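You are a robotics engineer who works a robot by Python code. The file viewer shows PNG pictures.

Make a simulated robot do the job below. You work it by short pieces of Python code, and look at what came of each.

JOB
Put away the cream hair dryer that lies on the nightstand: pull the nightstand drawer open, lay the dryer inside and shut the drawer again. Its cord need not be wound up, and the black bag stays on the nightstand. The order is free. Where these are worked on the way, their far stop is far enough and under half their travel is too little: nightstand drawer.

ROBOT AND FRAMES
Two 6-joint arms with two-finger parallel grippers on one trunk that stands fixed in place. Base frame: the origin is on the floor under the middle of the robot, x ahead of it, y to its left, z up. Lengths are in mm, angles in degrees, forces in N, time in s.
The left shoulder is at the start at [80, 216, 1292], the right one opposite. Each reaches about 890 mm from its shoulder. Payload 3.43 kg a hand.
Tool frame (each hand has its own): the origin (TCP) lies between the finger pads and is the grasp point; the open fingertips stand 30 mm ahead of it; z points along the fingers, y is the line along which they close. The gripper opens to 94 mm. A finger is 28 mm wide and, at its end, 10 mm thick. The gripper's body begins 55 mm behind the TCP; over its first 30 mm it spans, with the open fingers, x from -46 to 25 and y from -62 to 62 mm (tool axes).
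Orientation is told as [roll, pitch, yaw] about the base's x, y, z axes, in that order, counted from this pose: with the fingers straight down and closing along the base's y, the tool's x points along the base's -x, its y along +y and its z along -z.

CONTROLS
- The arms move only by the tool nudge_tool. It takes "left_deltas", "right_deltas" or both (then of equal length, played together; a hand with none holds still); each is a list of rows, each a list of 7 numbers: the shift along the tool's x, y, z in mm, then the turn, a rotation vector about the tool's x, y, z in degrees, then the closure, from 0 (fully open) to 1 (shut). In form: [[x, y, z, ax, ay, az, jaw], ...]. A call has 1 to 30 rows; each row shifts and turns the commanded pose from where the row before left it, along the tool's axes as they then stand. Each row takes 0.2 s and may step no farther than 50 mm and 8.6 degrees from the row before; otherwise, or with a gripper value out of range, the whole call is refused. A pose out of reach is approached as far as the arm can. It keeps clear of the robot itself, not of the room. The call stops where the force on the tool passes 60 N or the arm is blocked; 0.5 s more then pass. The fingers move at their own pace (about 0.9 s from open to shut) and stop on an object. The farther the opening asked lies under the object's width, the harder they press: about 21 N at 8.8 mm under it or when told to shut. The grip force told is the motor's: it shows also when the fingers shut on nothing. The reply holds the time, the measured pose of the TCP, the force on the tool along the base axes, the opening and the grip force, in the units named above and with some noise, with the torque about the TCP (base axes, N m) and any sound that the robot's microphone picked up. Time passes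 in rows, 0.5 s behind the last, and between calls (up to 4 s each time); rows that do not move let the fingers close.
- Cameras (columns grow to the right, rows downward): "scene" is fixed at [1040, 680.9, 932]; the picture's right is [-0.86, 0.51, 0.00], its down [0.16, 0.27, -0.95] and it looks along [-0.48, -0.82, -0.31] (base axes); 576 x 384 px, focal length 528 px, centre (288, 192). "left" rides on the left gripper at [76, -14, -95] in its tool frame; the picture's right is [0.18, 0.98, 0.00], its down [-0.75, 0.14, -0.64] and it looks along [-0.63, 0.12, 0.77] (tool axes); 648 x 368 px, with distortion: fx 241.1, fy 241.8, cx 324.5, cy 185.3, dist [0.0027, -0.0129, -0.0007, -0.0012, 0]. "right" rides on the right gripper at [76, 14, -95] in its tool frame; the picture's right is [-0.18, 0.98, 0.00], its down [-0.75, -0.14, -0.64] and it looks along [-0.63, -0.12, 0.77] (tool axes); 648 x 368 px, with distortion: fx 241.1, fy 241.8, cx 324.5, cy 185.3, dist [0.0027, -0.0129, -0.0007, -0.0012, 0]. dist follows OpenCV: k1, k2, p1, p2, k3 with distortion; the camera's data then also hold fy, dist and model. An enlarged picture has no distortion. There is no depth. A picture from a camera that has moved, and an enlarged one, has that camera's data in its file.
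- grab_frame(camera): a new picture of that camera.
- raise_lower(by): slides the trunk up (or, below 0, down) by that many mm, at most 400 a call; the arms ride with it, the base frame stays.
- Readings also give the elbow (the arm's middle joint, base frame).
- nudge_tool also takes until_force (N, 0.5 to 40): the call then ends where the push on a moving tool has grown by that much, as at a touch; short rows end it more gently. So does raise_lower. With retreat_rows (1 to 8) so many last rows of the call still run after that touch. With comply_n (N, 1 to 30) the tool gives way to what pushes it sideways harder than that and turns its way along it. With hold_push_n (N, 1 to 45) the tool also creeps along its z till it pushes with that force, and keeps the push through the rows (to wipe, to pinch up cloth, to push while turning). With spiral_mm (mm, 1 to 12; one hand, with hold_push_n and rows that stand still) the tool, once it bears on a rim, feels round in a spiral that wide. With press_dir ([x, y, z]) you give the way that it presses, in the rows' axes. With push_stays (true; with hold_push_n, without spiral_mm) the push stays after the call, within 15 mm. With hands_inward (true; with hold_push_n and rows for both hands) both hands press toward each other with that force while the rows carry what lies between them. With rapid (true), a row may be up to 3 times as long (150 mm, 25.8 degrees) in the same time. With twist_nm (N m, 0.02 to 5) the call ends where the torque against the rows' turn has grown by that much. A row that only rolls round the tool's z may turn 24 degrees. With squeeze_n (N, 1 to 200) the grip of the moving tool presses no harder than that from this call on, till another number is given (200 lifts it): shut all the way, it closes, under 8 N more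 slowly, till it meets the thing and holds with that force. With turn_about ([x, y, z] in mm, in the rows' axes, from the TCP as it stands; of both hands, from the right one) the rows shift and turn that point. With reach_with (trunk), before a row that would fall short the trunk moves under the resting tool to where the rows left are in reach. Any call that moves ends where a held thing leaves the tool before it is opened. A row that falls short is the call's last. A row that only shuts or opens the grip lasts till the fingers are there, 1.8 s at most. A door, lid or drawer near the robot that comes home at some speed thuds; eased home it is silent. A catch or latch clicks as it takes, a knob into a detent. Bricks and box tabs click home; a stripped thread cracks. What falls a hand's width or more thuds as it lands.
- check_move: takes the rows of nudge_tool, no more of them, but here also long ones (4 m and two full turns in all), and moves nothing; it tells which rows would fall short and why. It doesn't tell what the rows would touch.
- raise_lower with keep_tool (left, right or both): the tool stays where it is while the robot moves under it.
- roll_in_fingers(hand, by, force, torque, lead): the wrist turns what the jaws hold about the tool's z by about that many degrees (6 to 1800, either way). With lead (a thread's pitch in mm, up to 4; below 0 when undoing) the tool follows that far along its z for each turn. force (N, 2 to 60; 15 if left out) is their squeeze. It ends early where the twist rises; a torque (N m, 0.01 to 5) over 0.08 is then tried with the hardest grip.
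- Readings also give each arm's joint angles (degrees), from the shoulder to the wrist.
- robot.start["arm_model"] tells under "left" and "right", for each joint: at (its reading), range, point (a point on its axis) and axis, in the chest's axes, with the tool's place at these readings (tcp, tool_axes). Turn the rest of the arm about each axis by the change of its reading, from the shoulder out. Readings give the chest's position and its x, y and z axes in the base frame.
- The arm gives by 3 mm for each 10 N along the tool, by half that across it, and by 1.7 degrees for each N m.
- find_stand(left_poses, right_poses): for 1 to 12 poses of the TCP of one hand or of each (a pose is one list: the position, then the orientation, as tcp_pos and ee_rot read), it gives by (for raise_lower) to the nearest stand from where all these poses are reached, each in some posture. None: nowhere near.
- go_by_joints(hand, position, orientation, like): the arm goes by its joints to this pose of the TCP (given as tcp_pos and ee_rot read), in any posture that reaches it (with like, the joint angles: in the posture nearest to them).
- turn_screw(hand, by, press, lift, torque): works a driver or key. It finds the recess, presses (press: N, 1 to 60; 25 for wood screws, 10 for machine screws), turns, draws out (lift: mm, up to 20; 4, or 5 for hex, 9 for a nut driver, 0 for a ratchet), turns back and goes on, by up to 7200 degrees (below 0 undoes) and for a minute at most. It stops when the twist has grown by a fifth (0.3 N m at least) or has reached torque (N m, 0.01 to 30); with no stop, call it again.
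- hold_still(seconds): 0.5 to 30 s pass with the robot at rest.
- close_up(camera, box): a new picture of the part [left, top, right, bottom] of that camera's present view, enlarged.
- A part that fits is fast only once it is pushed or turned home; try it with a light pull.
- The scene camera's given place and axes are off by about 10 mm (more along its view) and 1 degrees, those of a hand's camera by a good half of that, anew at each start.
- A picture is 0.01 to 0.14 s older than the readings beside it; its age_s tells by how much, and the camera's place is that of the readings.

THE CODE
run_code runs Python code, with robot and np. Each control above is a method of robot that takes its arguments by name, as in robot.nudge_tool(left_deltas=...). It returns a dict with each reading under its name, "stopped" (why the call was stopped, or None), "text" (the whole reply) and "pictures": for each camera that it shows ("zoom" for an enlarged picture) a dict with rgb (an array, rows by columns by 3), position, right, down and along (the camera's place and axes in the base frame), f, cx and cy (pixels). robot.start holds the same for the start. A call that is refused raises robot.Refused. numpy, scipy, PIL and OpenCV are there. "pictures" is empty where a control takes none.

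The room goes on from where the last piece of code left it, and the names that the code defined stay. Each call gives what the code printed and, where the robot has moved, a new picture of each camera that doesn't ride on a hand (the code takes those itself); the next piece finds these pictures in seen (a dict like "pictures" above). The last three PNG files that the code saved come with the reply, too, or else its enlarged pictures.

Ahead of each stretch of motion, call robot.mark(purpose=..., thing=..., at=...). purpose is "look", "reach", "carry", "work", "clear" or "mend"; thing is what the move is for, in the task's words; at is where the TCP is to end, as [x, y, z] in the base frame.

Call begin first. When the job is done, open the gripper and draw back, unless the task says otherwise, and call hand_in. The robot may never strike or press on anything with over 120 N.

Request:
begin()

```text
The code runs in /workdir/runs/start0.
clock: 0.0
left_tcp_pos: [547.6, 134.8, 863.4]
left_ee_rot: [0.0, -0.1, 0.1]
left_contact_force: [-0.2, 0.2, -0.5]
left_ft_torque: [0.03, -0.01, 0.03]
left_finger_gap: 94.1
left_grip_force: 0.1
left_joint angles: [-9.8, 22.1, 0.0, 92.5, 0.0, -114.7, 9.9]
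left_elbow: [247.6, 187.4, 969.5]
right_tcp_pos: [408.8, -273.8, 782.8]
right_ee_rot: [0.1, 0.0, 0.1]
right_contact_force: [0.8, 0.0, 0.0]
right_ft_torque: [-0.01, 0.01, 0.01]
right_finger_gap: 93.7
right_grip_force: 0.0
right_joint angles: [10.0, -2.6, 0.0, 110.0, 0.0, -107.4, -10.0]
right_elbow: [102.1, -216.6, 925.9]
trunk travel left (down, up): [-623.0, 217.0]
chest position: [1.7, -0.3, 1291.9]
chest axes: [[1.0, 0.0002, -0.0002], [-0.0002, 1.0, 0.0], [0.0002, 0.0, 1.0]]
at 0 s; pictures: scene
```

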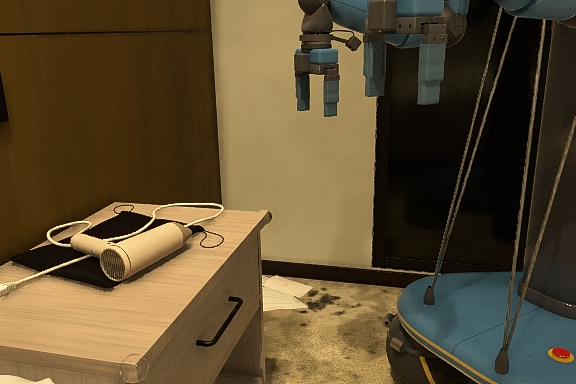

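```python
from PIL import Image
import json
print(robot.start.keys())
for k,v in robot.start.items():
    if k not in('pictures','text'): print(k,v)
def save(p,name):
    Image.fromarray(p['rgb']).save(name)
def info(p):
    return {k:v for k,v in p.items() if k!='rgb'}
S0=robot.start['pictures']['scene']; print(info(S0))
L0=robot.grab_frame(camera='left')['pictures']['left']; print(info(L0)); save(L0,'L0.png')
R0=robot.grab_frame(camera='right')['pictures']['right']; print(info(R0)); save(R0,'R0.png')
Z0=robot.close_up(camera='scene',box=[0,180,300,384])['pictures']['zoom']; print(info(Z0)); save(Z0,'Z0.png')
```

```text
dict_keys(['stopped', 'text', 'clock', 'left_tcp_pos', 'left_ee_rot', 'left_contact_force', 'left_ft_torque', 'left_finger_gap', 'left_grip_force', 'left_joint angles', 'left_elbow', 'right_tcp_pos', 'right_ee_rot', 'right_contact_force', 'right_ft_torque', 'right_finger_gap', 'right_grip_force', 'right_joint angles', 'right_elbow', 'trunk travel left (down, up)', 'chest position', 'chest axes', 'pictures', 'arm_model'])
stopped None
clock 0.0
left_tcp_pos [547.6, 134.8, 863.4]
left_ee_rot [0.0, -0.1, 0.1]
left_contact_force [-0.2, 0.2, -0.5]
left_ft_torque [0.03, -0.01, 0.03]
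left_finger_gap 94.1
left_grip_force 0.1
left_joint angles [-9.8, 22.1, 0.0, 92.5, 0.0, -114.7, 9.9]
left_elbow [247.6, 187.4, 969.5]
right_tcp_pos [408.8, -273.8, 782.8]
right_ee_rot [0.1, 0.0, 0.1]
right_contact_force [0.8, 0.0, 0.0]
right_ft_torque [-0.01, 0.01, 0.01]
right_finger_gap 93.7
right_grip_force 0.0
right_joint angles [10.0, -2.6, 0.0, 110.0, 0.0, -107.4, -10.0]
right_elbow [102.1, -216.6, 925.9]
trunk travel left (down, up) [-623.0, 217.0]
chest position [1.7, -0.3, 1291.9]
chest axes [[1.0, 0.0002, -0.0002], [-0.0002, 1.0, 0.0], [0.0002, 0.0, 1.0]]
arm_model {'left': {'at': [-9.84, 22.12, 0.0, 92.54, 0.0, -114.66, 9.85], 'range': [[-107.0, 107.0], [-66.0, 124.0], [0.0, 0.0], [2.0, 147.0], [-164.0, 164.0], [-115.0, 115.0], [-172.0, 172.0]], 'point': [[79.7, 215.7, 102.1], [79.7, 215.7, 0.2], [120.1, 208.7, -100.5], [248.0, 186.5, -321.6], [354.2, 168.1, -312.8], [547.6, 134.5, -222.7], [547.6, 134.5, -292.7]], 'axis': [[-0.0002, 0.0, 1.0], [-0.1709, -0.9853, 0.0], [0.0, 0.0, 0.0], [-0.1709, -0.9853, 0.0], [-0.8954, 0.1553, -0.4174], [-0.1709, -0.9853, -0.0001], [-0.0002, 0.0, 1.0]], 'slides': [False, False, False, False, False, False, False], 'tcp': [547.6, 134.5, -427.7], 'tool_axes': [[-1.0, -0.0002, -0.0002], [-0.0002, 1.0, 0.0], [0.0002, 0.0, -1.0]]}, 'right': {'at': [10.0, -2.56, 0.0, 109.97, -0.01, -107.41, -10.01], 'range': [[-107.0, 107.0], [-66.0, 124.0], [0.0, 0.0], [2.0, 147.0], [-164.0, 164.0], [-115.0, 115.0], [-172.0, 172.0]], 'point': [[79.7, -215.6, 102.1], [79.7, -215.6, 0.2], [75.0, -214.8, -108.4], [100.3, -219.2, -363.5], [206.7, -238.0, -368.4], [409.6, -273.7, -303.7], [409.6, -273.8, -373.7]], 'axis': [[0.0002, 0.0, -1.0], [-0.1736, -0.9848, 0.0], [0.0, 0.0, 0.0], [-0.1736, -0.9848, 0.0], [0.9396, -0.1657, 0.2995], [-0.1736, -0.9848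, 0.0001], [0.0002, -0.0001, -1.0]], 'slides': [False, False, False, False, False, False, False], 'tcp': [409.6, -273.8, -508.7], 'tool_axes': [[-1.0, -0.0002, -0.0002], [-0.0002, 1.0, -0.0001], [0.0002, -0.0001, -1.0]]}}
{'position': array([1040. ,  680.9,  932. ]), 'right': array([-0.8607,  0.5091,  0.    ]), 'down': array([ 0.1596,  0.2698, -0.9496]), 'along': array([-0.4835, -0.8173, -0.3135]), 'f': 527.5, 'cx': 288.0, 'cy': 192.0, 'age_s': 0.024}
{'position': array([470.8, 120.7, 958.3]), 'right': array([-1.842e-01,  9.829e-01,  4.000e-04]), 'down': array([0.7529, 0.1409, 0.6429]), 'along': array([ 0.6318,  0.1187, -0.7659]), 'f': 241.1, 'cx': 324.5, 'cy': 185.3, 'fy': 241.8, 'dist': array([ 0.0027, -0.0129, -0.0007, -0.0012,  0.    ]), 'model': 'radial', 'age_s': 0.041}
{'position': array([ 334.5, -258.2,  876.4]), 'right': array([ 1.835e-01,  9.830e-01, -2.000e-04]), 'down': array([ 0.7537, -0.1406,  0.642 ]), 'along': array([ 0.631 , -0.118 , -0.7667]), 'f': 241.1, 'cx': 324.5, 'cy': 185.3, 'fy': 241.8, 'dist': array([ 0.0027, -0.0129, -0.0007, -0.0012,  0.    ]), 'model': 'radial', 'age_s': 0.034}
{'position': array([1040. ,  680.9,  932. ]), 'right': array([-0.8607,  0.5091,  0.    ]), 'down': array([ 0.1596,  0.2698, -0.9496]), 'along': array([-0.4835, -0.8173, -0.3135]), 'f': 993.0, 'cx': 542.1, 'cy': 22.6, 'age_s': 0.024}
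at 0 s; pictures: L0.png, R0.png, Z0.png
```

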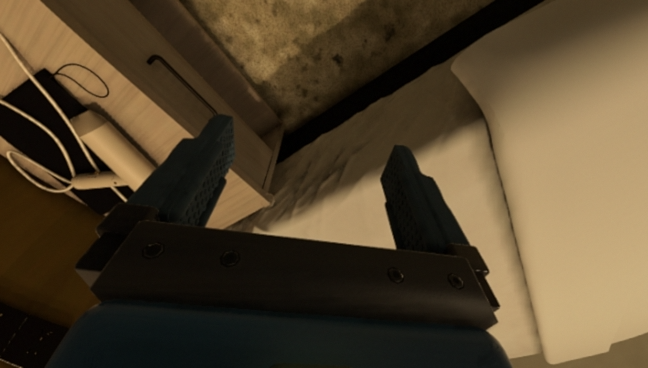

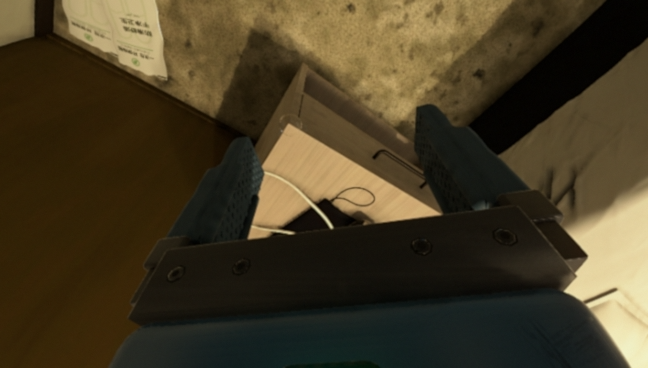

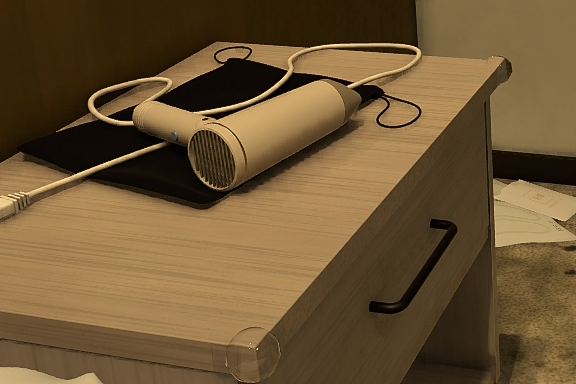

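```python
Z1=robot.close_up(camera='scene',box=[0,195,144,300])['pictures']['zoom']; print(info(Z1), Z1['rgb'].shape); save(Z1,'Z1.png')
Z2=robot.close_up(camera='scene',box=[100,190,250,290])['pictures']['zoom']; print(info(Z2)); save(Z2,'Z2.png')
Z3=robot.close_up(camera='left',box=[0,0,300,240])['pictures']['zoom']; print(info(Z3), Z3['rgb'].shape); save(Z3,'Z3.png')
```

```text
{'position': array([1040. ,  680.9,  932. ]), 'right': array([-0.8607,  0.5091,  0.    ]), 'down': array([ 0.1596,  0.2698, -0.9496]), 'along': array([-0.4835, -0.8173, -0.3135]), 'f': 1929.2, 'cx': 1053.3, 'cy': -11.0, 'age_s': 0.024} (384, 576, 3)
{'position': array([1040. ,  680.9,  932. ]), 'right': array([-0.8607,  0.5091,  0.    ]), 'down': array([ 0.1596,  0.2698, -0.9496]), 'along': array([-0.4835, -0.8173, -0.3135]), 'f': 2025.7, 'cx': 721.9, 'cy': 7.7, 'age_s': 0.024}
{'position': array([470.8, 120.7, 958.3]), 'right': array([-1.842e-01,  9.829e-01,  4.000e-04]), 'down': array([0.7529, 0.1409, 0.6429]), 'along': array([ 0.6318,  0.1187, -0.7659]), 'f': 342.4, 'cx': 524.6, 'cy': 290.3, 'age_s': 0.041} (372, 648, 3)
at 0 s; pictures: Z1.png, Z2.png, Z3.png
```

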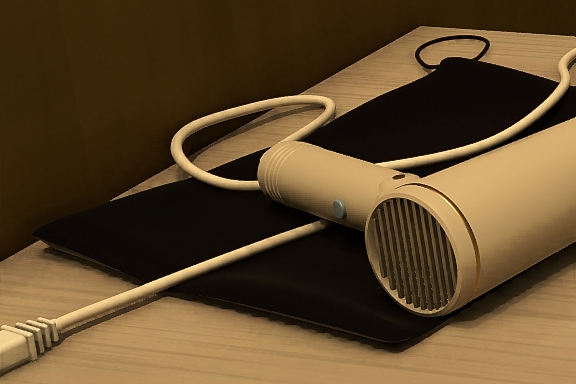

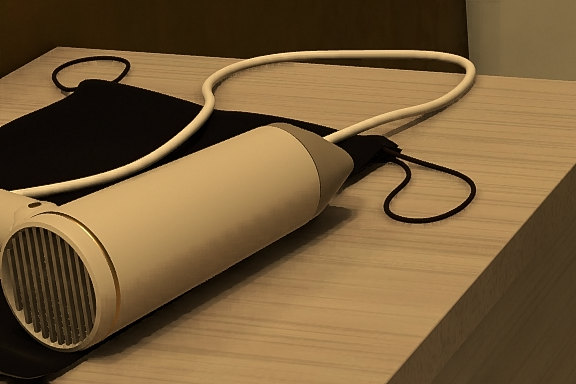

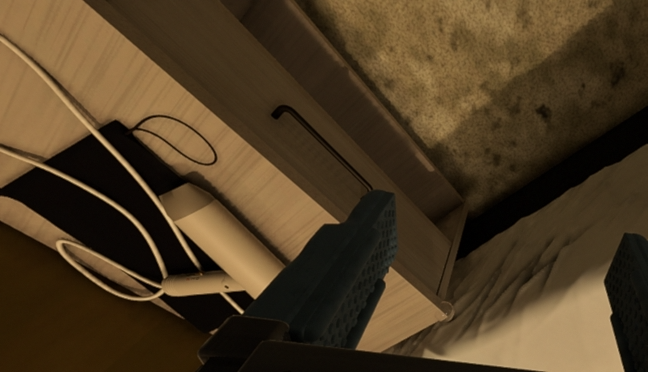

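```python
import cv2
from scipy.spatial.transform import Rotation as Rot
def ray(p,u,v):
    f=p['f']; fy=p.get('fy',f)
    if 'dist' in p:
        K=np.array([[f,0,p['cx']],[0,fy,p['cy']],[0,0,1.]])
        x,y=cv2.undistortPoints(np.array([[[u,v]]],float),K,np.array(p['dist']))[0,0]
    else:
        x,y=(u-p['cx'])/f,(v-p['cy'])/fy
    d=np.array(p['along'])+x*np.array(p['right'])+y*np.array(p['down'])
    return np.array(p['position'],float),d/np.linalg.norm(d)
def tri(*obs):
    A=np.zeros((3,3));b=np.zeros(3);rs=[]
    for p,u,v in obs:
        o,d=ray(p,u,v);M=np.eye(3)-np.outer(d,d);A+=M;b+=M@o;rs.append((o,M))
    X=np.linalg.solve(A,b)
    return X.round(1),[round(float(np.linalg.norm(M@(X-o))),1) for o,M in rs]
def onz(p,u,v,z):
    o,d=ray(p,u,v);return (o+d*(z-o[2])/d[2]).round(1)
def proj(p,X):
    X=np.atleast_2d(np.array(X,float))-p['position']
    c=np.stack([X@p['right'],X@p['down'],X@p['along']],1)
    f=p['f']; fy=p.get('fy',f)
    K=np.array([[f,0,p['cx']],[0,fy,p['cy']],[0,0,1.]])
    uv,_=cv2.projectPoints(c,np.zeros(3),np.zeros(3),K,np.array(p.get('dist',np.zeros(5))))
    return uv[:,0]
def bright(p,name,g=0.6,s=1):
    a=(255*(p['rgb']/255.)**g).astype(np.uint8)
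    im=Image.fromarray(a)
    if s!=1: im=im.resize((int(im.width*s),int(im.height*s)),Image.BICUBIC)
    im.save(name)
Z4=robot.close_up(camera='right',box=[240,100,460,240])['pictures']['zoom']; print(info(Z4), Z4['rgb'].shape); bright(Z4,'Z4.png',.7,2)
Z5=robot.close_up(camera='left',box=[110,30,310,220])['pictures']['zoom']; print(info(Z5)); bright(Z5,'Z5.png',.6,2)
Z6=robot.close_up(camera='scene',box=[90,200,300,384])['pictures']['zoom']; print(info(Z6), Z6['rgb'].shape); bright(Z6,'Z6.png',.6,2)
```

```text
{'position': array([ 334.5, -258.2,  876.4]), 'right': array([ 1.835e-01,  9.830e-01, -2.000e-04]), 'down': array([ 0.7537, -0.1406,  0.642 ]), 'along': array([ 0.631 , -0.118 , -0.7667]), 'f': 641.3, 'cx': 255.3, 'cy': 226.3, 'age_s': 0.034} (372, 648, 3)
{'position': array([470.8, 120.7, 958.3]), 'right': array([-1.842e-01,  9.829e-01,  4.000e-04]), 'down': array([0.7529, 0.1409, 0.6429]), 'along': array([ 0.6318,  0.1187, -0.7659]), 'f': 468.1, 'cx': 548.5, 'cy': 304.2, 'age_s': 0.041}
{'position': array([1040. ,  680.9,  932. ]), 'right': array([-0.8607,  0.5091,  0.    ]), 'down': array([ 0.1596,  0.2698, -0.9496]), 'along': array([-0.4835, -0.8173, -0.3135]), 'f': 1100.9, 'cx': 482.1, 'cy': -16.7, 'age_s': 0.024} (384, 576, 3)
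at 0 s; pictures: Z4.png, Z5.png, Z6.png
```

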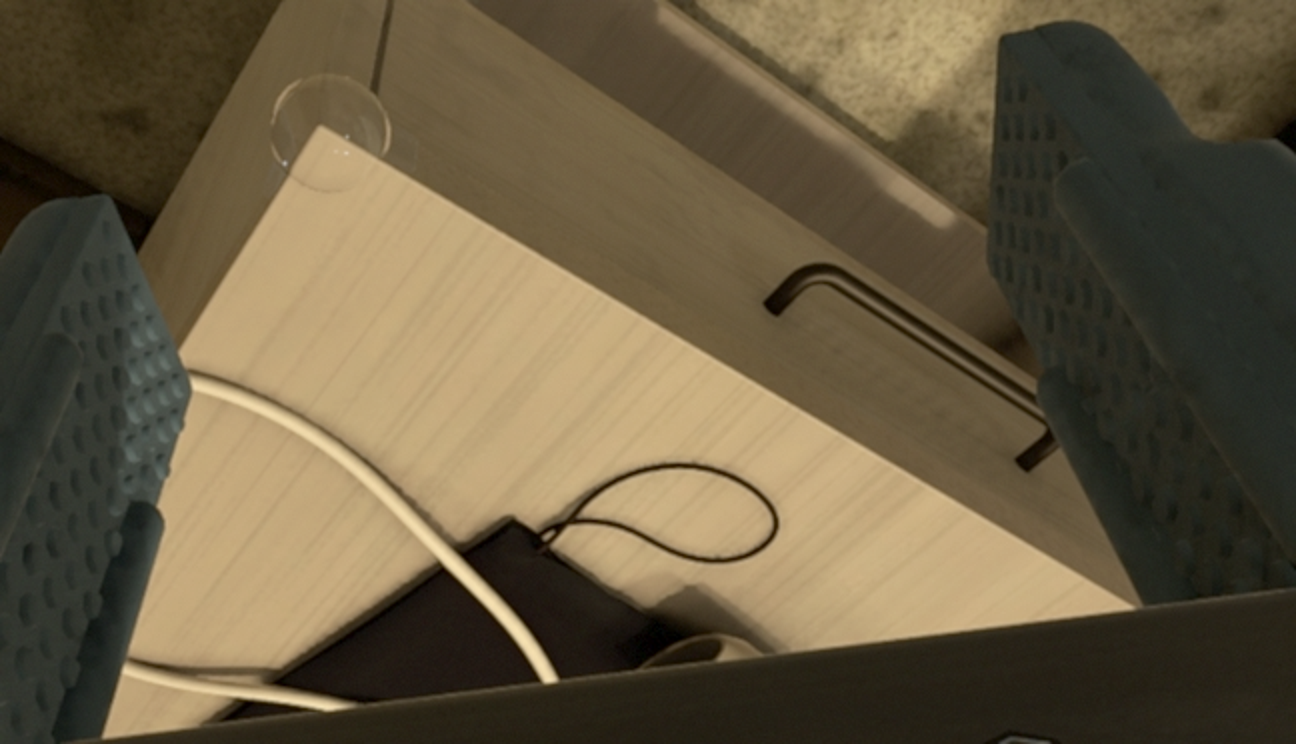

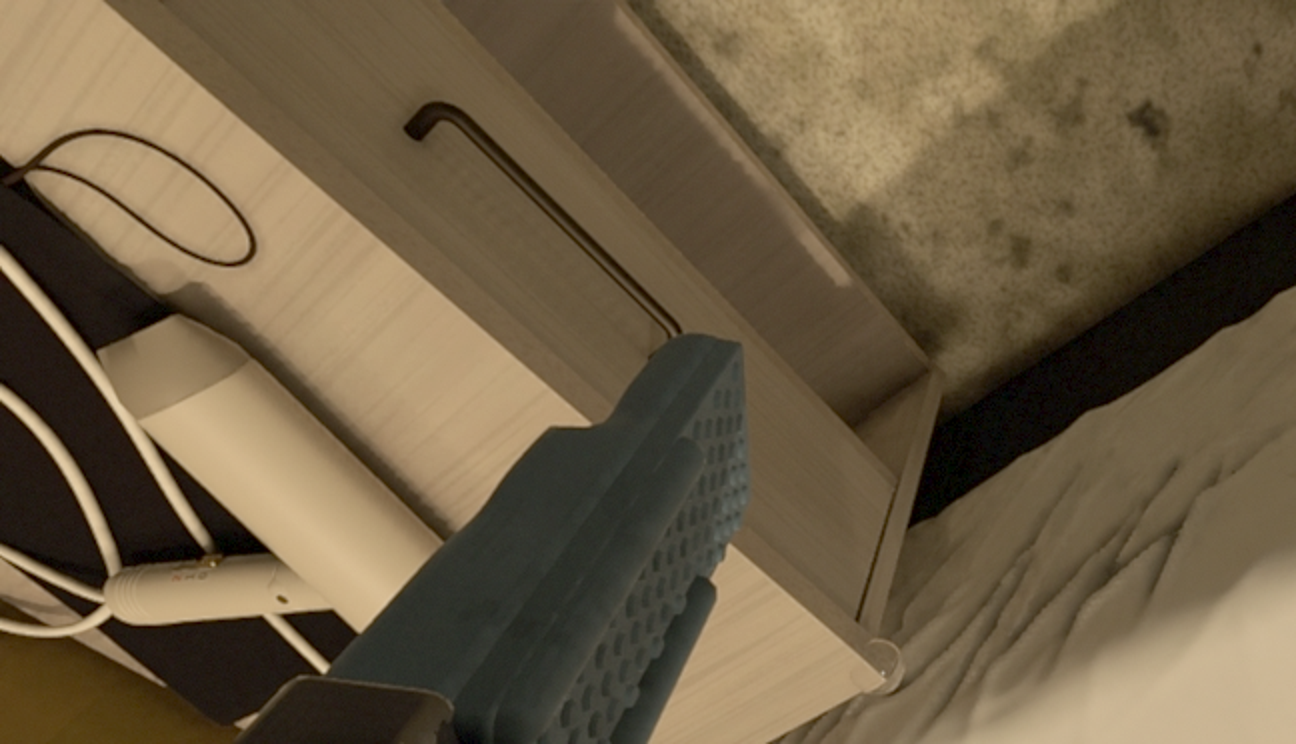

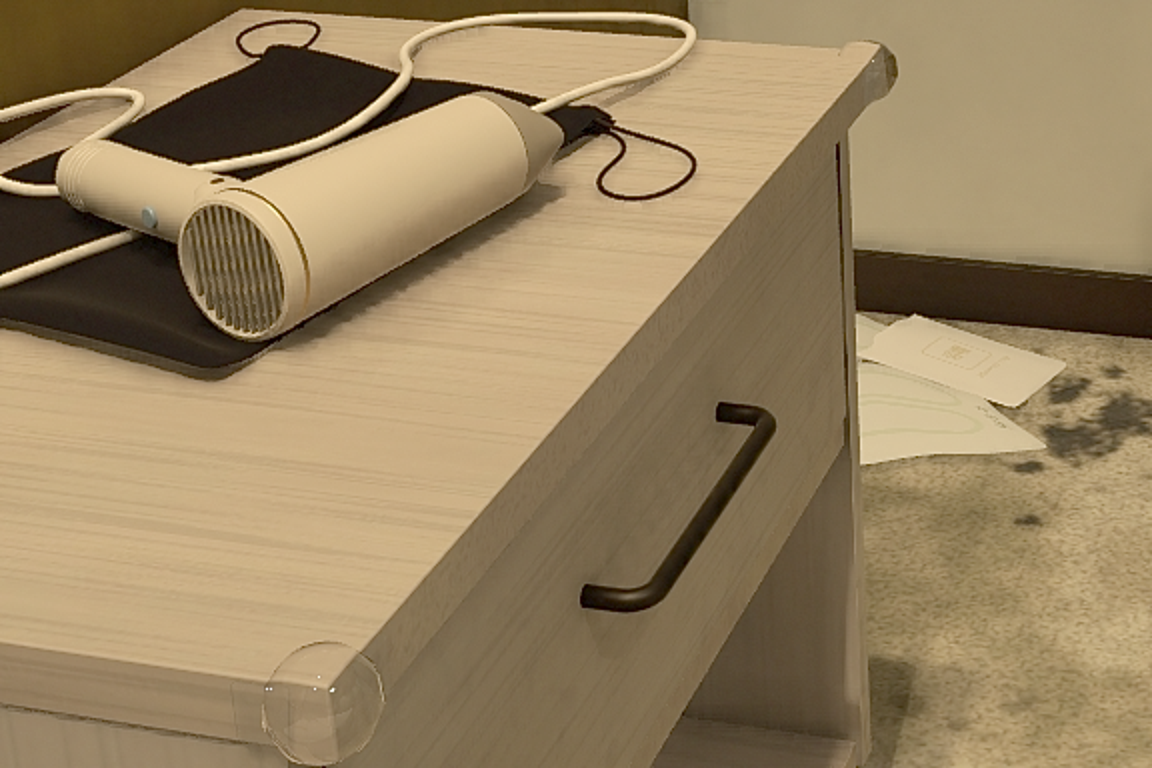

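```python
h=lambda p,u,v:(p,u/2,v/2)
print('handle root far',tri(h(Z4,772,308),h(Z5,412,132),h(Z6,719,412)))
print('handle root near',tri(h(Z4,1024,464),h(Z6,584,597)))
print('handle bend far',tri(h(Z4,820,271),h(Z5,440,108),h(Z6,764,418)))
print('corner far',tri(h(Z4,320,125),h(Z6,878,47)))
print('corner near',tri(h(Z5,884,680),h(Z6,333,682)))
print('bag corner',tri(h(Z4,543,545),h(Z5,10,180),h(Z6,608,122)))
print('drawer bottom far',tri((R0,304,92),h(Z6,843,447)))
print('handle end',tri(h(Z5,106,595),h(Z6,68,175)))
print('screw',tri(h(Z5,282,599),h(Z6,217,181)))
```

```text
handle root far (array([ 662.5, -206.5,  399.2]), [5.0, 14.2, 13.2])
handle root near (array([777.7, -83.1, 396.1]), [5.1, 5.1])
handle bend far (array([ 646.8, -186.6,  401.1]), [5.7, 15.0, 12.7])
corner far (array([ 494.4, -346. ,  503.6]), [5.4, 5.4])
corner near (array([917.7,  68.4, 507.8]), [10.7, 10.7])
bag corner (array([ 672.1, -311. ,  518.7]), [4.0, 13.4, 14.8])
drawer bottom far (array([ 525.6, -342.8,  259.7]), [7.7, 7.7])
handle end (array([ 919.6, -387.8,  514.7]), [14.2, 14.2])
screw (array([ 874. , -258.4,  547.5]), [11.3, 11.3])
at 0 s; pictures: none, as the robot has not moved
```

```python
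Z7=robot.close_up(camera='scene',box=[280,10,460,130])['pictures']['zoom']; bright(Z7,'Z7.png',.6,2)
from PIL import ImageDraw
def mark_img(p,name,pts,g=.6,s=2,lines=None):
    a=(255*(p['rgb']/255.)**g).astype(np.uint8)
    im=Image.fromarray(a); im=im.resize((int(im.width*s),int(im.height*s)),Image.BICUBIC)
    d=ImageDraw.Draw(im)
    if len(pts):
        for u,v in (proj(p,pts))*s:
            d.ellipse([u-3,v-3,u+3,v+3],outline='red')
    for l in (lines or []):
        d.line([tuple(x) for x in proj(p,l)*s],fill='lime')
    im.save(name)
pts=[]
for t in (robot.start['left_tcp_pos'],robot.start['right_tcp_pos']):
    for sy in(-1,1):
        pts.append(np.array(t)+[0,47*sy,-30])
mark_img(Z7,'Z7.png',pts)
print(proj(Z7,pts)*2)
mark_img(L0,'L0m.png',pts[:2]); mark_img(R0,'R0m.png',pts[2:])
print(proj(L0,pts[:2])*2,proj(R0,pts[2:])*2)
```

```text
[[597.05894369 515.40832647]
 [897.70215578 568.19919626]
 [146.4971109  590.21452976]
 [299.58493688 627.8144455 ]]
[[488.76664233 276.97545642]
 [794.89795479 326.30462589]] [[493.86634998 323.30004682]
 [804.50277165 273.24431969]]
at 0 s; pictures: Z7.png, L0m.png, R0m.png
```

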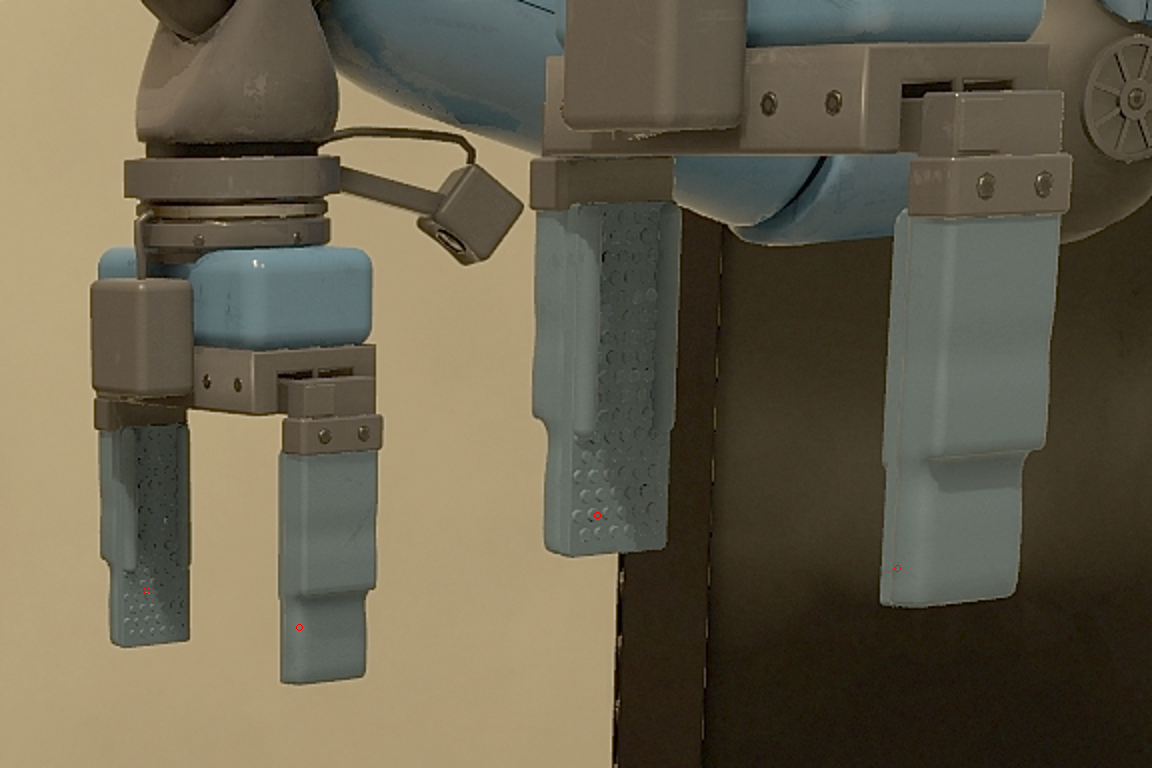

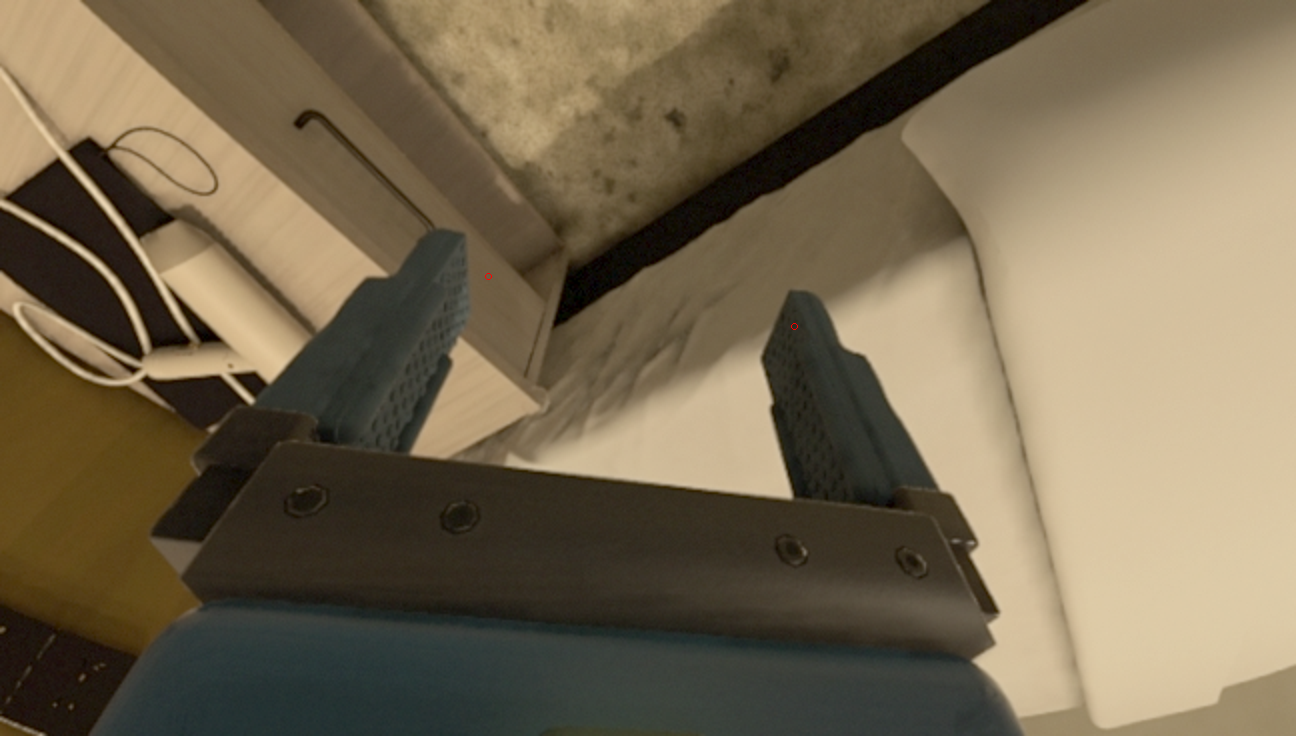

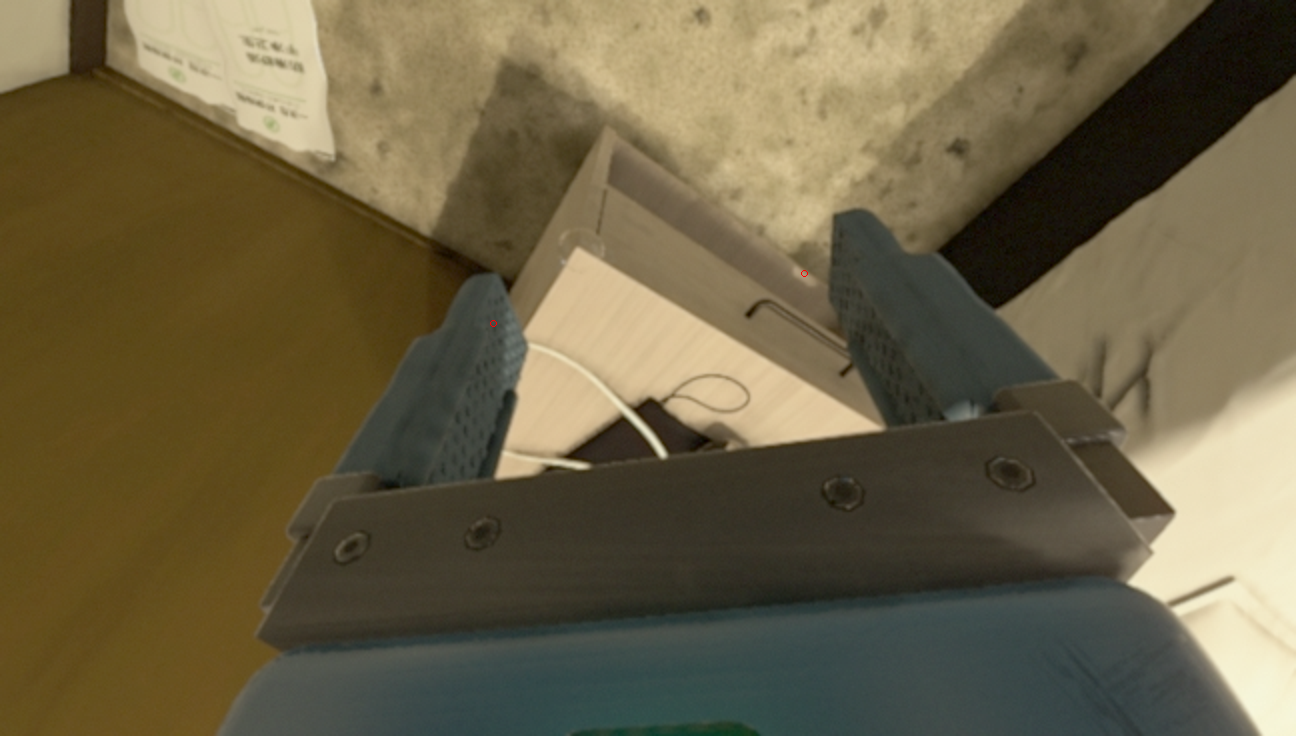

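```python
from scipy.optimize import least_squares
CORR={'scene':np.zeros(6),'left':np.zeros(6),'right':np.zeros(6)}
def fix(p,cam,c=None):
    c=CORR[cam] if c is None else c
    M=np.stack([p['right'],p['down'],p['along']],1)
    U,_,Vt=np.linalg.svd(M);M=U@Vt
    M2=M@Rot.from_rotvec(np.radians(c[3:])).as_matrix()
    q=dict(p);q['position']=np.array(p['position'])+M@c[:3];q['right'],q['down'],q['along']=M2.T
    return q
def Rtool(rpy):
    return Rot.from_euler('xyz',rpy,degrees=True).as_matrix()@np.diag([-1.,1,-1])
def rpy_of(R):
    return Rot.from_matrix(R@np.diag([-1.,1,-1])).as_euler('xyz',degrees=True)
tl=np.array(robot.start['left_tcp_pos']);tr=np.array(robot.start['right_tcp_pos'])
Rl=Rtool(robot.start['left_ee_rot']);Rr=Rtool(robot.start['right_ee_rot'])
known=[('scene',Z7,620,552,tl+Rl@[0,-47,30],1.),('scene',Z7,932,600,tl+Rl@[0,47,30],1.5),('scene',Z7,156,643,tr+Rr@[0,-47,30],1.),('scene',Z7,316,679,tr+Rr@[0,47,30],1.5)]
W=12.5
known+=[('left',L0,465,234,tl+Rl@[W,-47,30],1.),('left',L0,468,318,tl+Rl@[-W,-47,30],1.),('left',L0,790,291,tl+Rl@[W,47,30],1.),('left',L0,762,358,tl+Rl@[-W,47,30],1.),
('right',R0,499,276,tr+Rr@[W,-47,30],1.),('right',R0,527,345,tr+Rr@[-W,-47,30],1.),('right',R0,834,213,tr+Rr@[W,47,30],1.),('right',R0,830,300,tr+Rr@[-W,47,30],1.)]
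feats={'hrf':[('right',Z4,772,308),('left',Z5,412,132),('scene',Z6,719,412)],
'hrn':[('right',Z4,1024,464),('scene',Z6,584,597)],
'cf':[('right',Z4,320,125),('scene',Z6,878,49)],
'cn':[('left',Z5,884,680),('scene',Z6,333,682)],
'bagc':[('right',Z4,543,545),('left',Z5,10,180),('scene',Z6,608,122)],
'screw':[('left',Z5,282,599),('scene',Z6,217,181)],
'dbf':[('right',R0,607,186),('scene',Z6,843,447)],
}
def BA():
    names=list(feats);cams=list(CORR)
    X0=np.concatenate([tri(*[(fix(p,c),u/2,v/2) for c,p,u,v in feats[n]])[0] for n in names])
    def res(x):
        C={c:x[6*i:6*i+6] for i,c in enumerate(cams)};P=dict(zip(names,x[18:].reshape(-1,3)));r=[]
        for c in cams:
            s=1 if c=='scene' else .6
            r+=list(C[c]/(s*np.array([8,8,12,.7,.7,.7])))
        def e(c,p,u,v,X,s):
            o,d=ray(fix(p,c,C[c]),u/2,v/2);w=X-o;return list((w-d*(d@w))/s)
        for c,p,u,v,X,s in known:r+=e(c,p,u,v,X,s)
        for n in names:
            for c,p,u,v in feats[n]:r+=e(c,p,u,v,P[n],1.3)
        r.append((P['cf'][2]-P['cn'][2])/1.);r.append((P['hrf'][2]-P['hrn'][2])/1.)
        return np.array(r)
    s=least_squares(res,np.concatenate([CORR[c] for c in cams]+[X0]),diff_step=None,x_scale=1,jac='3-point')
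    for i,c in enumerate(cams):CORR[c]=s.x[6*i:6*i+6];print(c,CORR[c].round(2))
    print('cost',s.cost)
    P={}
    for n in names:
        P[n],e=tri(*[(fix(p,c),u/2,v/2) for c,p,u,v in feats[n]]);print(n,P[n],e)
    return P
P=BA()
```

```text
scene [-3.26  1.06 12.81  1.05 -0.18  0.92]
left [ 6.67  0.08  0.4   0.12 -0.18  0.14]
right [-6.8   3.64  2.84  0.21  0.01  0.32]
cost 11.644810246849518
hrf [ 660.3 -210.9  410.3] [0.4, 0.6, 0.7]
hrn [773.5 -97.8 409.8] [0.7, 0.7]
cf [ 493.3 -351.9  521.5] [0.4, 0.4]
cn [913.1  68.1 521.2] [0.5, 0.5]
bagc [ 669.4 -314.7  528.1] [0.7, 1.2, 1.1]
screw [ 869.7 -253.   562.8] [0.7, 0.7]
dbf [ 526.3 -350.7  284.3] [1.2, 1.2]
at 0 s; pictures: none, as the robot has not moved
```

```python
O=np.array([703.2,-141.9,0]);A=np.array([1,1,0])/2**.5;N=np.array([-1,1,0])/2**.5;UP=np.array([0,0,1.])
def W_(a,n,z):return O+a*A+n*N+z*UP
def NS(X):X=np.array(X)-O;return np.array([X@A,X@N,X@UP]).round(1)
def ortho(p,cam,z,name,ar=(-380,380),nr=(-480,120),s=1.5,g=.6):
    q=fix(p,cam)
    a=np.arange(ar[1],ar[0],-1/s);n=np.arange(nr[0],nr[1],1/s)
    aa,nn=np.meshgrid(a,n)
    X=O+aa[...,None]*A+nn[...,None]*N+z*UP
    D=X-q['position'];zc=D@q['along'];x=D@q['right']/zc;y=D@q['down']/zc
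    k=q.get('dist',np.zeros(5));r2=x*x+y*y;m=1+k[0]*r2+k[1]*r2*r2
    xd=x*m+2*k[2]*x*y+k[3]*(r2+2*x*x);yd=y*m+k[2]*(r2+2*y*y)+2*k[3]*x*y
    u=xd*q['f']+q['cx'];v=yd*q.get('fy',q['f'])+q['cy'];u[(zc<=0)|(r2>3.5)]=-10
    im=cv2.remap(p['rgb'],(u-.5).astype(np.float32),(v-.5).astype(np.float32),cv2.INTER_CUBIC)
    im=Image.fromarray((255*(im/255.)**g).astype(np.uint8));d=ImageDraw.Draw(im,'RGBA')
    for av in range(int(np.ceil(ar[0]/50))*50,ar[1],50):
        x=(ar[1]-av)*s;d.line([(x,0),(x,im.height)],fill=(0,255,255,70));d.text((x+2,2),str(av),fill='cyan')
    for nv in range(int(np.ceil(nr[0]/50))*50,nr[1],50):
        y=(nv-nr[0])*s;d.line([(0,y),(im.width,y)],fill=(0,255,255,70));d.text((2,y+2),str(nv),fill='cyan')
    im.save(name)
ortho(L0,'left',535,'o1.png');ortho(Z0,'scene',525,'o2.png');ortho(R0,'right',521,'o3.png')
for nm,(u,v) in {'back far corner':(243,9)}.items():print(nm,NS(onz(fix(Z6,'scene'),u/2,v/2,521)))
for n in P:print(n,NS(P[n]))
```

```text
back far corner [-291.3 -393.6  521. ]
hrf [-79.1 -18.5 410.3]
hrn [ 80.9 -18.5 409.8]
cf [-2.969e+02 -1.000e-01  5.215e+02]
cn [2.969e+02 1.000e-01 5.212e+02]
bagc [-146.1  -98.3  528.1]
screw [  39.2 -196.3  562.8]
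dbf [-272.7  -22.6  284.3]
at 0 s; pictures: o1.png, o2.png, o3.png
```

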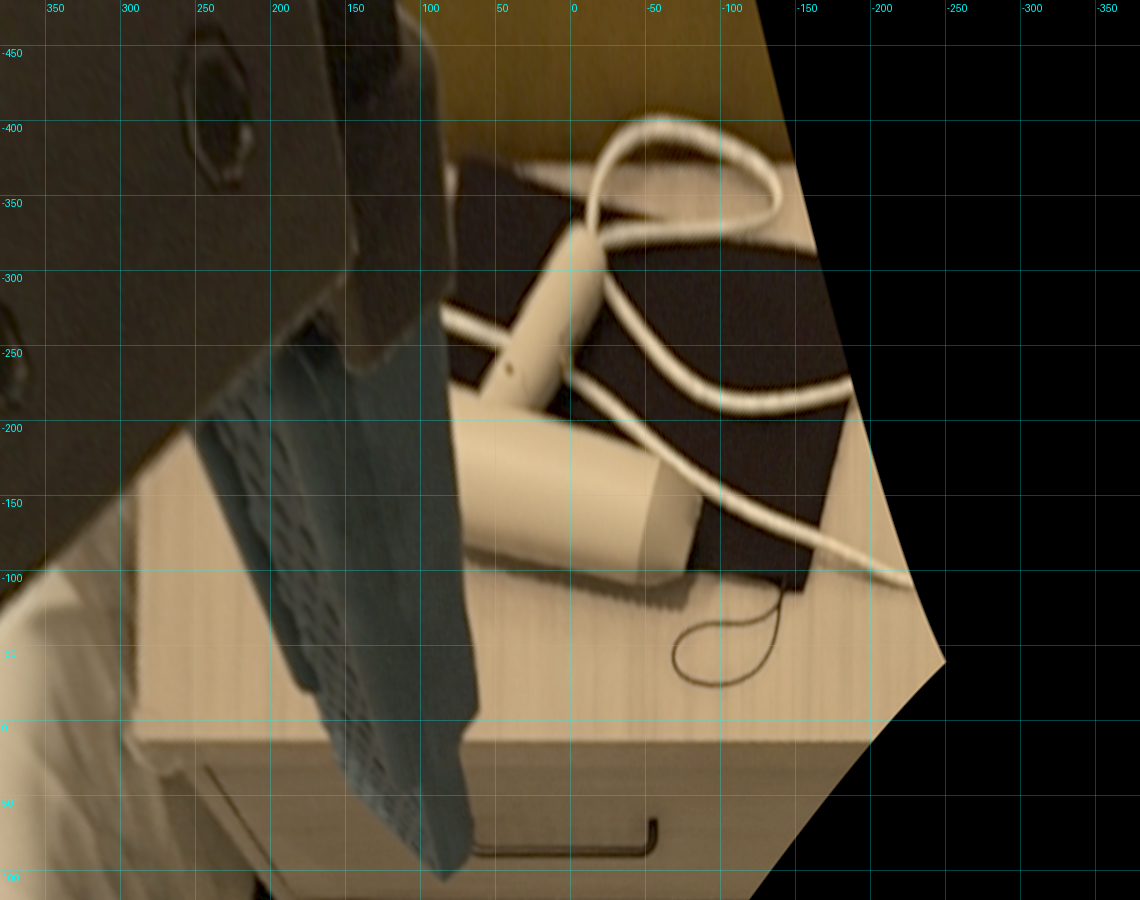

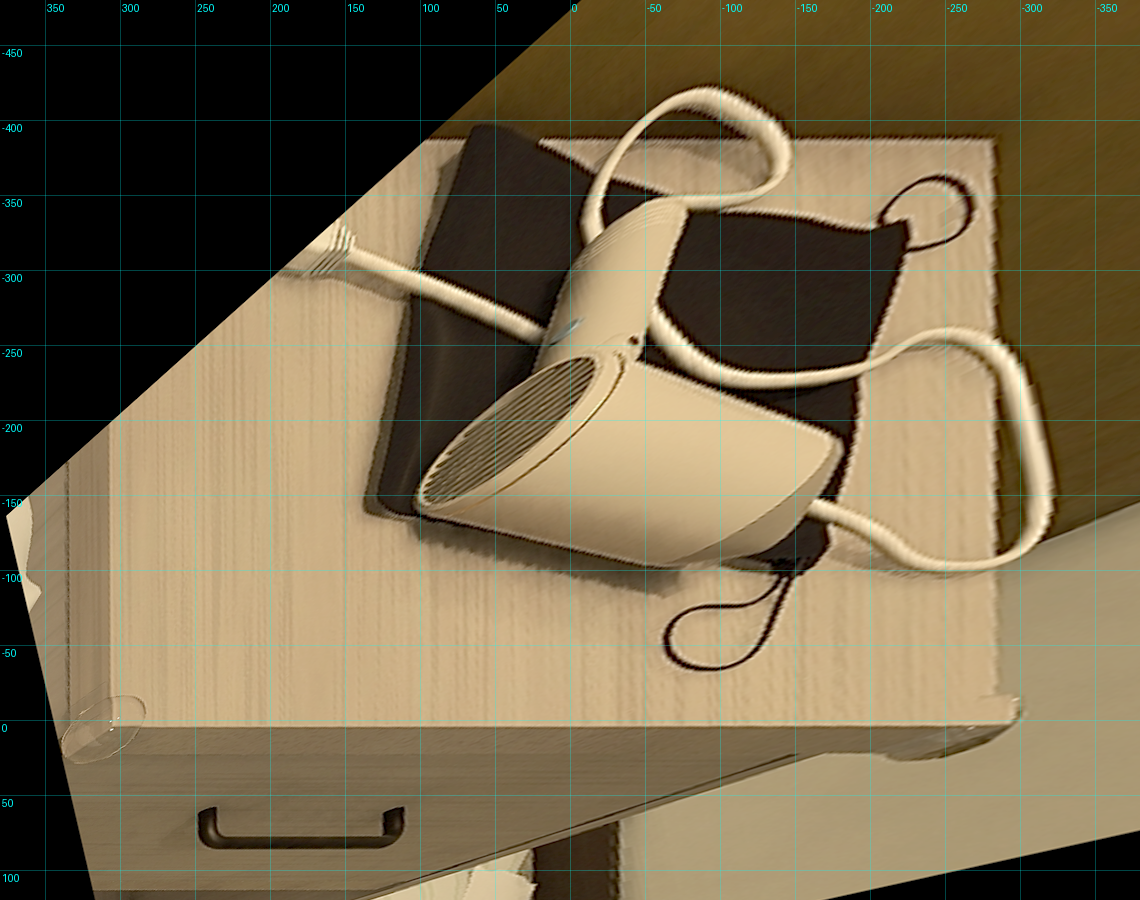

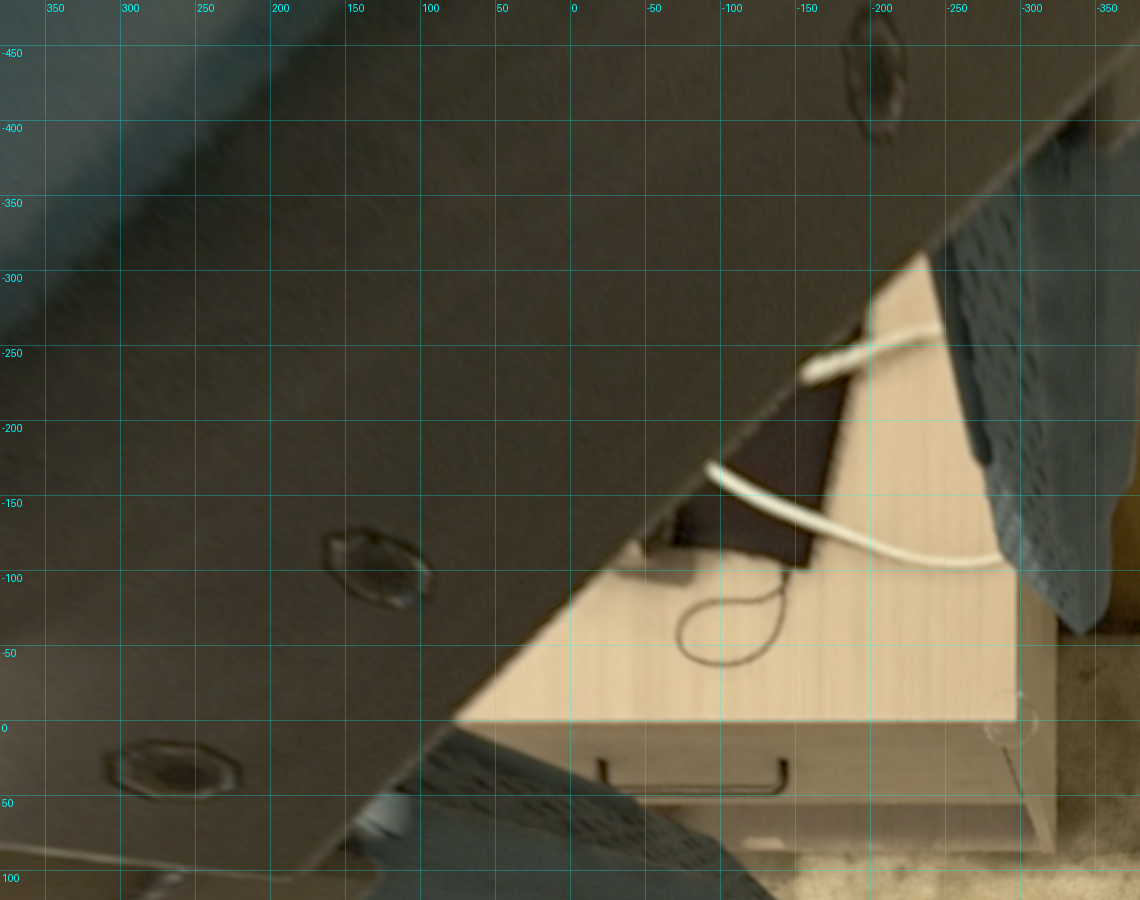

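```python
for c,p,u,v in [('left',Z5,560,217),('right',Z4,940,345),('scene',Z6,712,507)]:print('bar',c,NS(onz(fix(p,c),u/2,v/2,410)))
for z in(250,280,310,340,370):print(z,[onz(fix(S0,'scene'),u,v,z) for u,v in[(429,303),(502,372),(397,305),(420,342)]])
AM=robot.start['arm_model']
def fk(hand,q,cz):
    m=AM[hand];R=np.eye(3);t=np.zeros(3);pts=[]
    for i in range(7):
        ax=np.array(m['axis'][i]);p=np.array(m['point'][i]);pts.append(R@p+t)
        Ri=Rot.from_rotvec(ax*np.radians(q[i]-m['at'][i])).as_matrix()
        t=t+R@(p-Ri@p);R=R@Ri
    c=np.array([0,0,cz])
    return R@np.array(m['tcp'])+t+c,R@np.array(m['tool_axes']).T,np.array(pts)+c
def ik(hand,p,R,cz,q0=None):
    m=AM[hand];q0=np.array(m['at'] if q0 is None else q0,float);idx=[0,1,3,4,5,6];rg=np.array(m['range'])[idx]
    def f(x):
        q=np.zeros(7);q[idx]=x;pp,RR,_=fk(hand,q,cz)
        return np.r_[pp-p,200*Rot.from_matrix(RR@R.T).as_rotvec()]
    s=least_squares(f,np.clip(q0[idx],rg[:,0]+.01,rg[:,1]-.01),bounds=(rg[:,0],rg[:,1]))
    q=np.zeros(7);q[idx]=s.x;return q.round(1),round(float(np.linalg.norm(s.fun)),1)
def Rzx(z,x):
    z=np.array(z,float);z/=np.linalg.norm(z);x=np.array(x,float);x-=z*(x@z);x/=np.linalg.norm(x);return np.stack([x,np.cross(z,x),z],1)
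def Rzy(z,y):
    z=np.array(z,float);z/=np.linalg.norm(z);y=np.array(y,float);y-=z*(y@z);y/=np.linalg.norm(y);return np.stack([np.cross(y,z),y,z],1)
sd=lambda d:np.sin(np.radians(d));cd=lambda d:np.cos(np.radians(d))
RH=Rzx(-N*cd(25)-UP*sd(25),-A)
print(rpy_of(RH))
for cz in(950,900):
    for n in(25,100,200,300,340):print(cz,n,ik('left',W_(0,n,417),RH,cz))
ortho(Z3,'left',560,'o1.png',ar=(-200,200),nr=(-400,-50),s=2.5);ortho(Z0,'scene',560,'o2.png',ar=(-200,200),nr=(-400,-50),s=2.5)
```

```text
bar left [ -7.6   8.8 410. ]
bar right [ -3.9   8.6 410. ]
bar scene [  2.6   7.8 410. ]
250 [array([ 120.3, -188.6,  250. ]), array([200.8,  95.8, 250. ]), array([ 195.9, -224.5,  250. ]), array([264.8, -71.9, 250. ])]
280 [array([ 160.9, -150.6,  280. ]), array([237.8, 121.2, 280. ]), array([ 233.2, -184.9,  280. ]), array([299., -39., 280.])]
310 [array([ 201.5, -112.6,  310. ]), array([274.9, 146.6, 310. ]), array([ 270.4, -145.3,  310. ]), array([333.2,  -6.2, 310. ])]
340 [array([242.1, -74.6, 340. ]), array([311.9, 172. , 340. ]), array([ 307.7, -105.7,  340. ]), array([367.4,  26.6, 340. ])]
370 [array([282.7, -36.6, 370. ]), array([349. , 197.4, 370. ]), array([345. , -66.1, 370. ]), array([401.6,  59.5, 370. ])]
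[-65.   0.  45.]
950 25 (array([-23.7,  43.4,   0. ,  12.5, 110.6, -20.6, -31.2]), 0.1)
950 100 (array([-20.2,  18.6,   0. ,  56.9,  61.7, -25.5,  19.8]), 0.0)
950 200 (array([-13.6,   2.5,   0. ,  78.5,  57.9, -33.9,  22.6]), 0.0)
950 300 (array([ -2.9, -10.3,   0. ,  91.8,  62.3, -43.4,  14.9]), 0.0)
950 340 (array([  3.3, -14.6,   0. ,  95.6,  64.5, -48.5,  10.4]), 0.0)
900 25 (array([-23.7,  30.4,   0. ,  47.5,  54.3, -23.9,  28.8]), 0.0)
900 100 (array([-20.2,  15.9,   0. ,  70.3,  46. , -31.9,  37.7]), 0.0)
900 200 (array([-13.6,   0.9,   0. ,  89.5,  47.8, -39.6,  35.1]), 0.0)
900 300 (array([ -2.9, -11.8,   0. , 102.3,  54.8, -48.1,  25.6]), 0.0)
900 340 (array([  3.3, -16.2,   0. , 105.9,  58.1, -52.8,  20.4]), 0.0)
at 0 s; pictures: o1.png, o2.png
```

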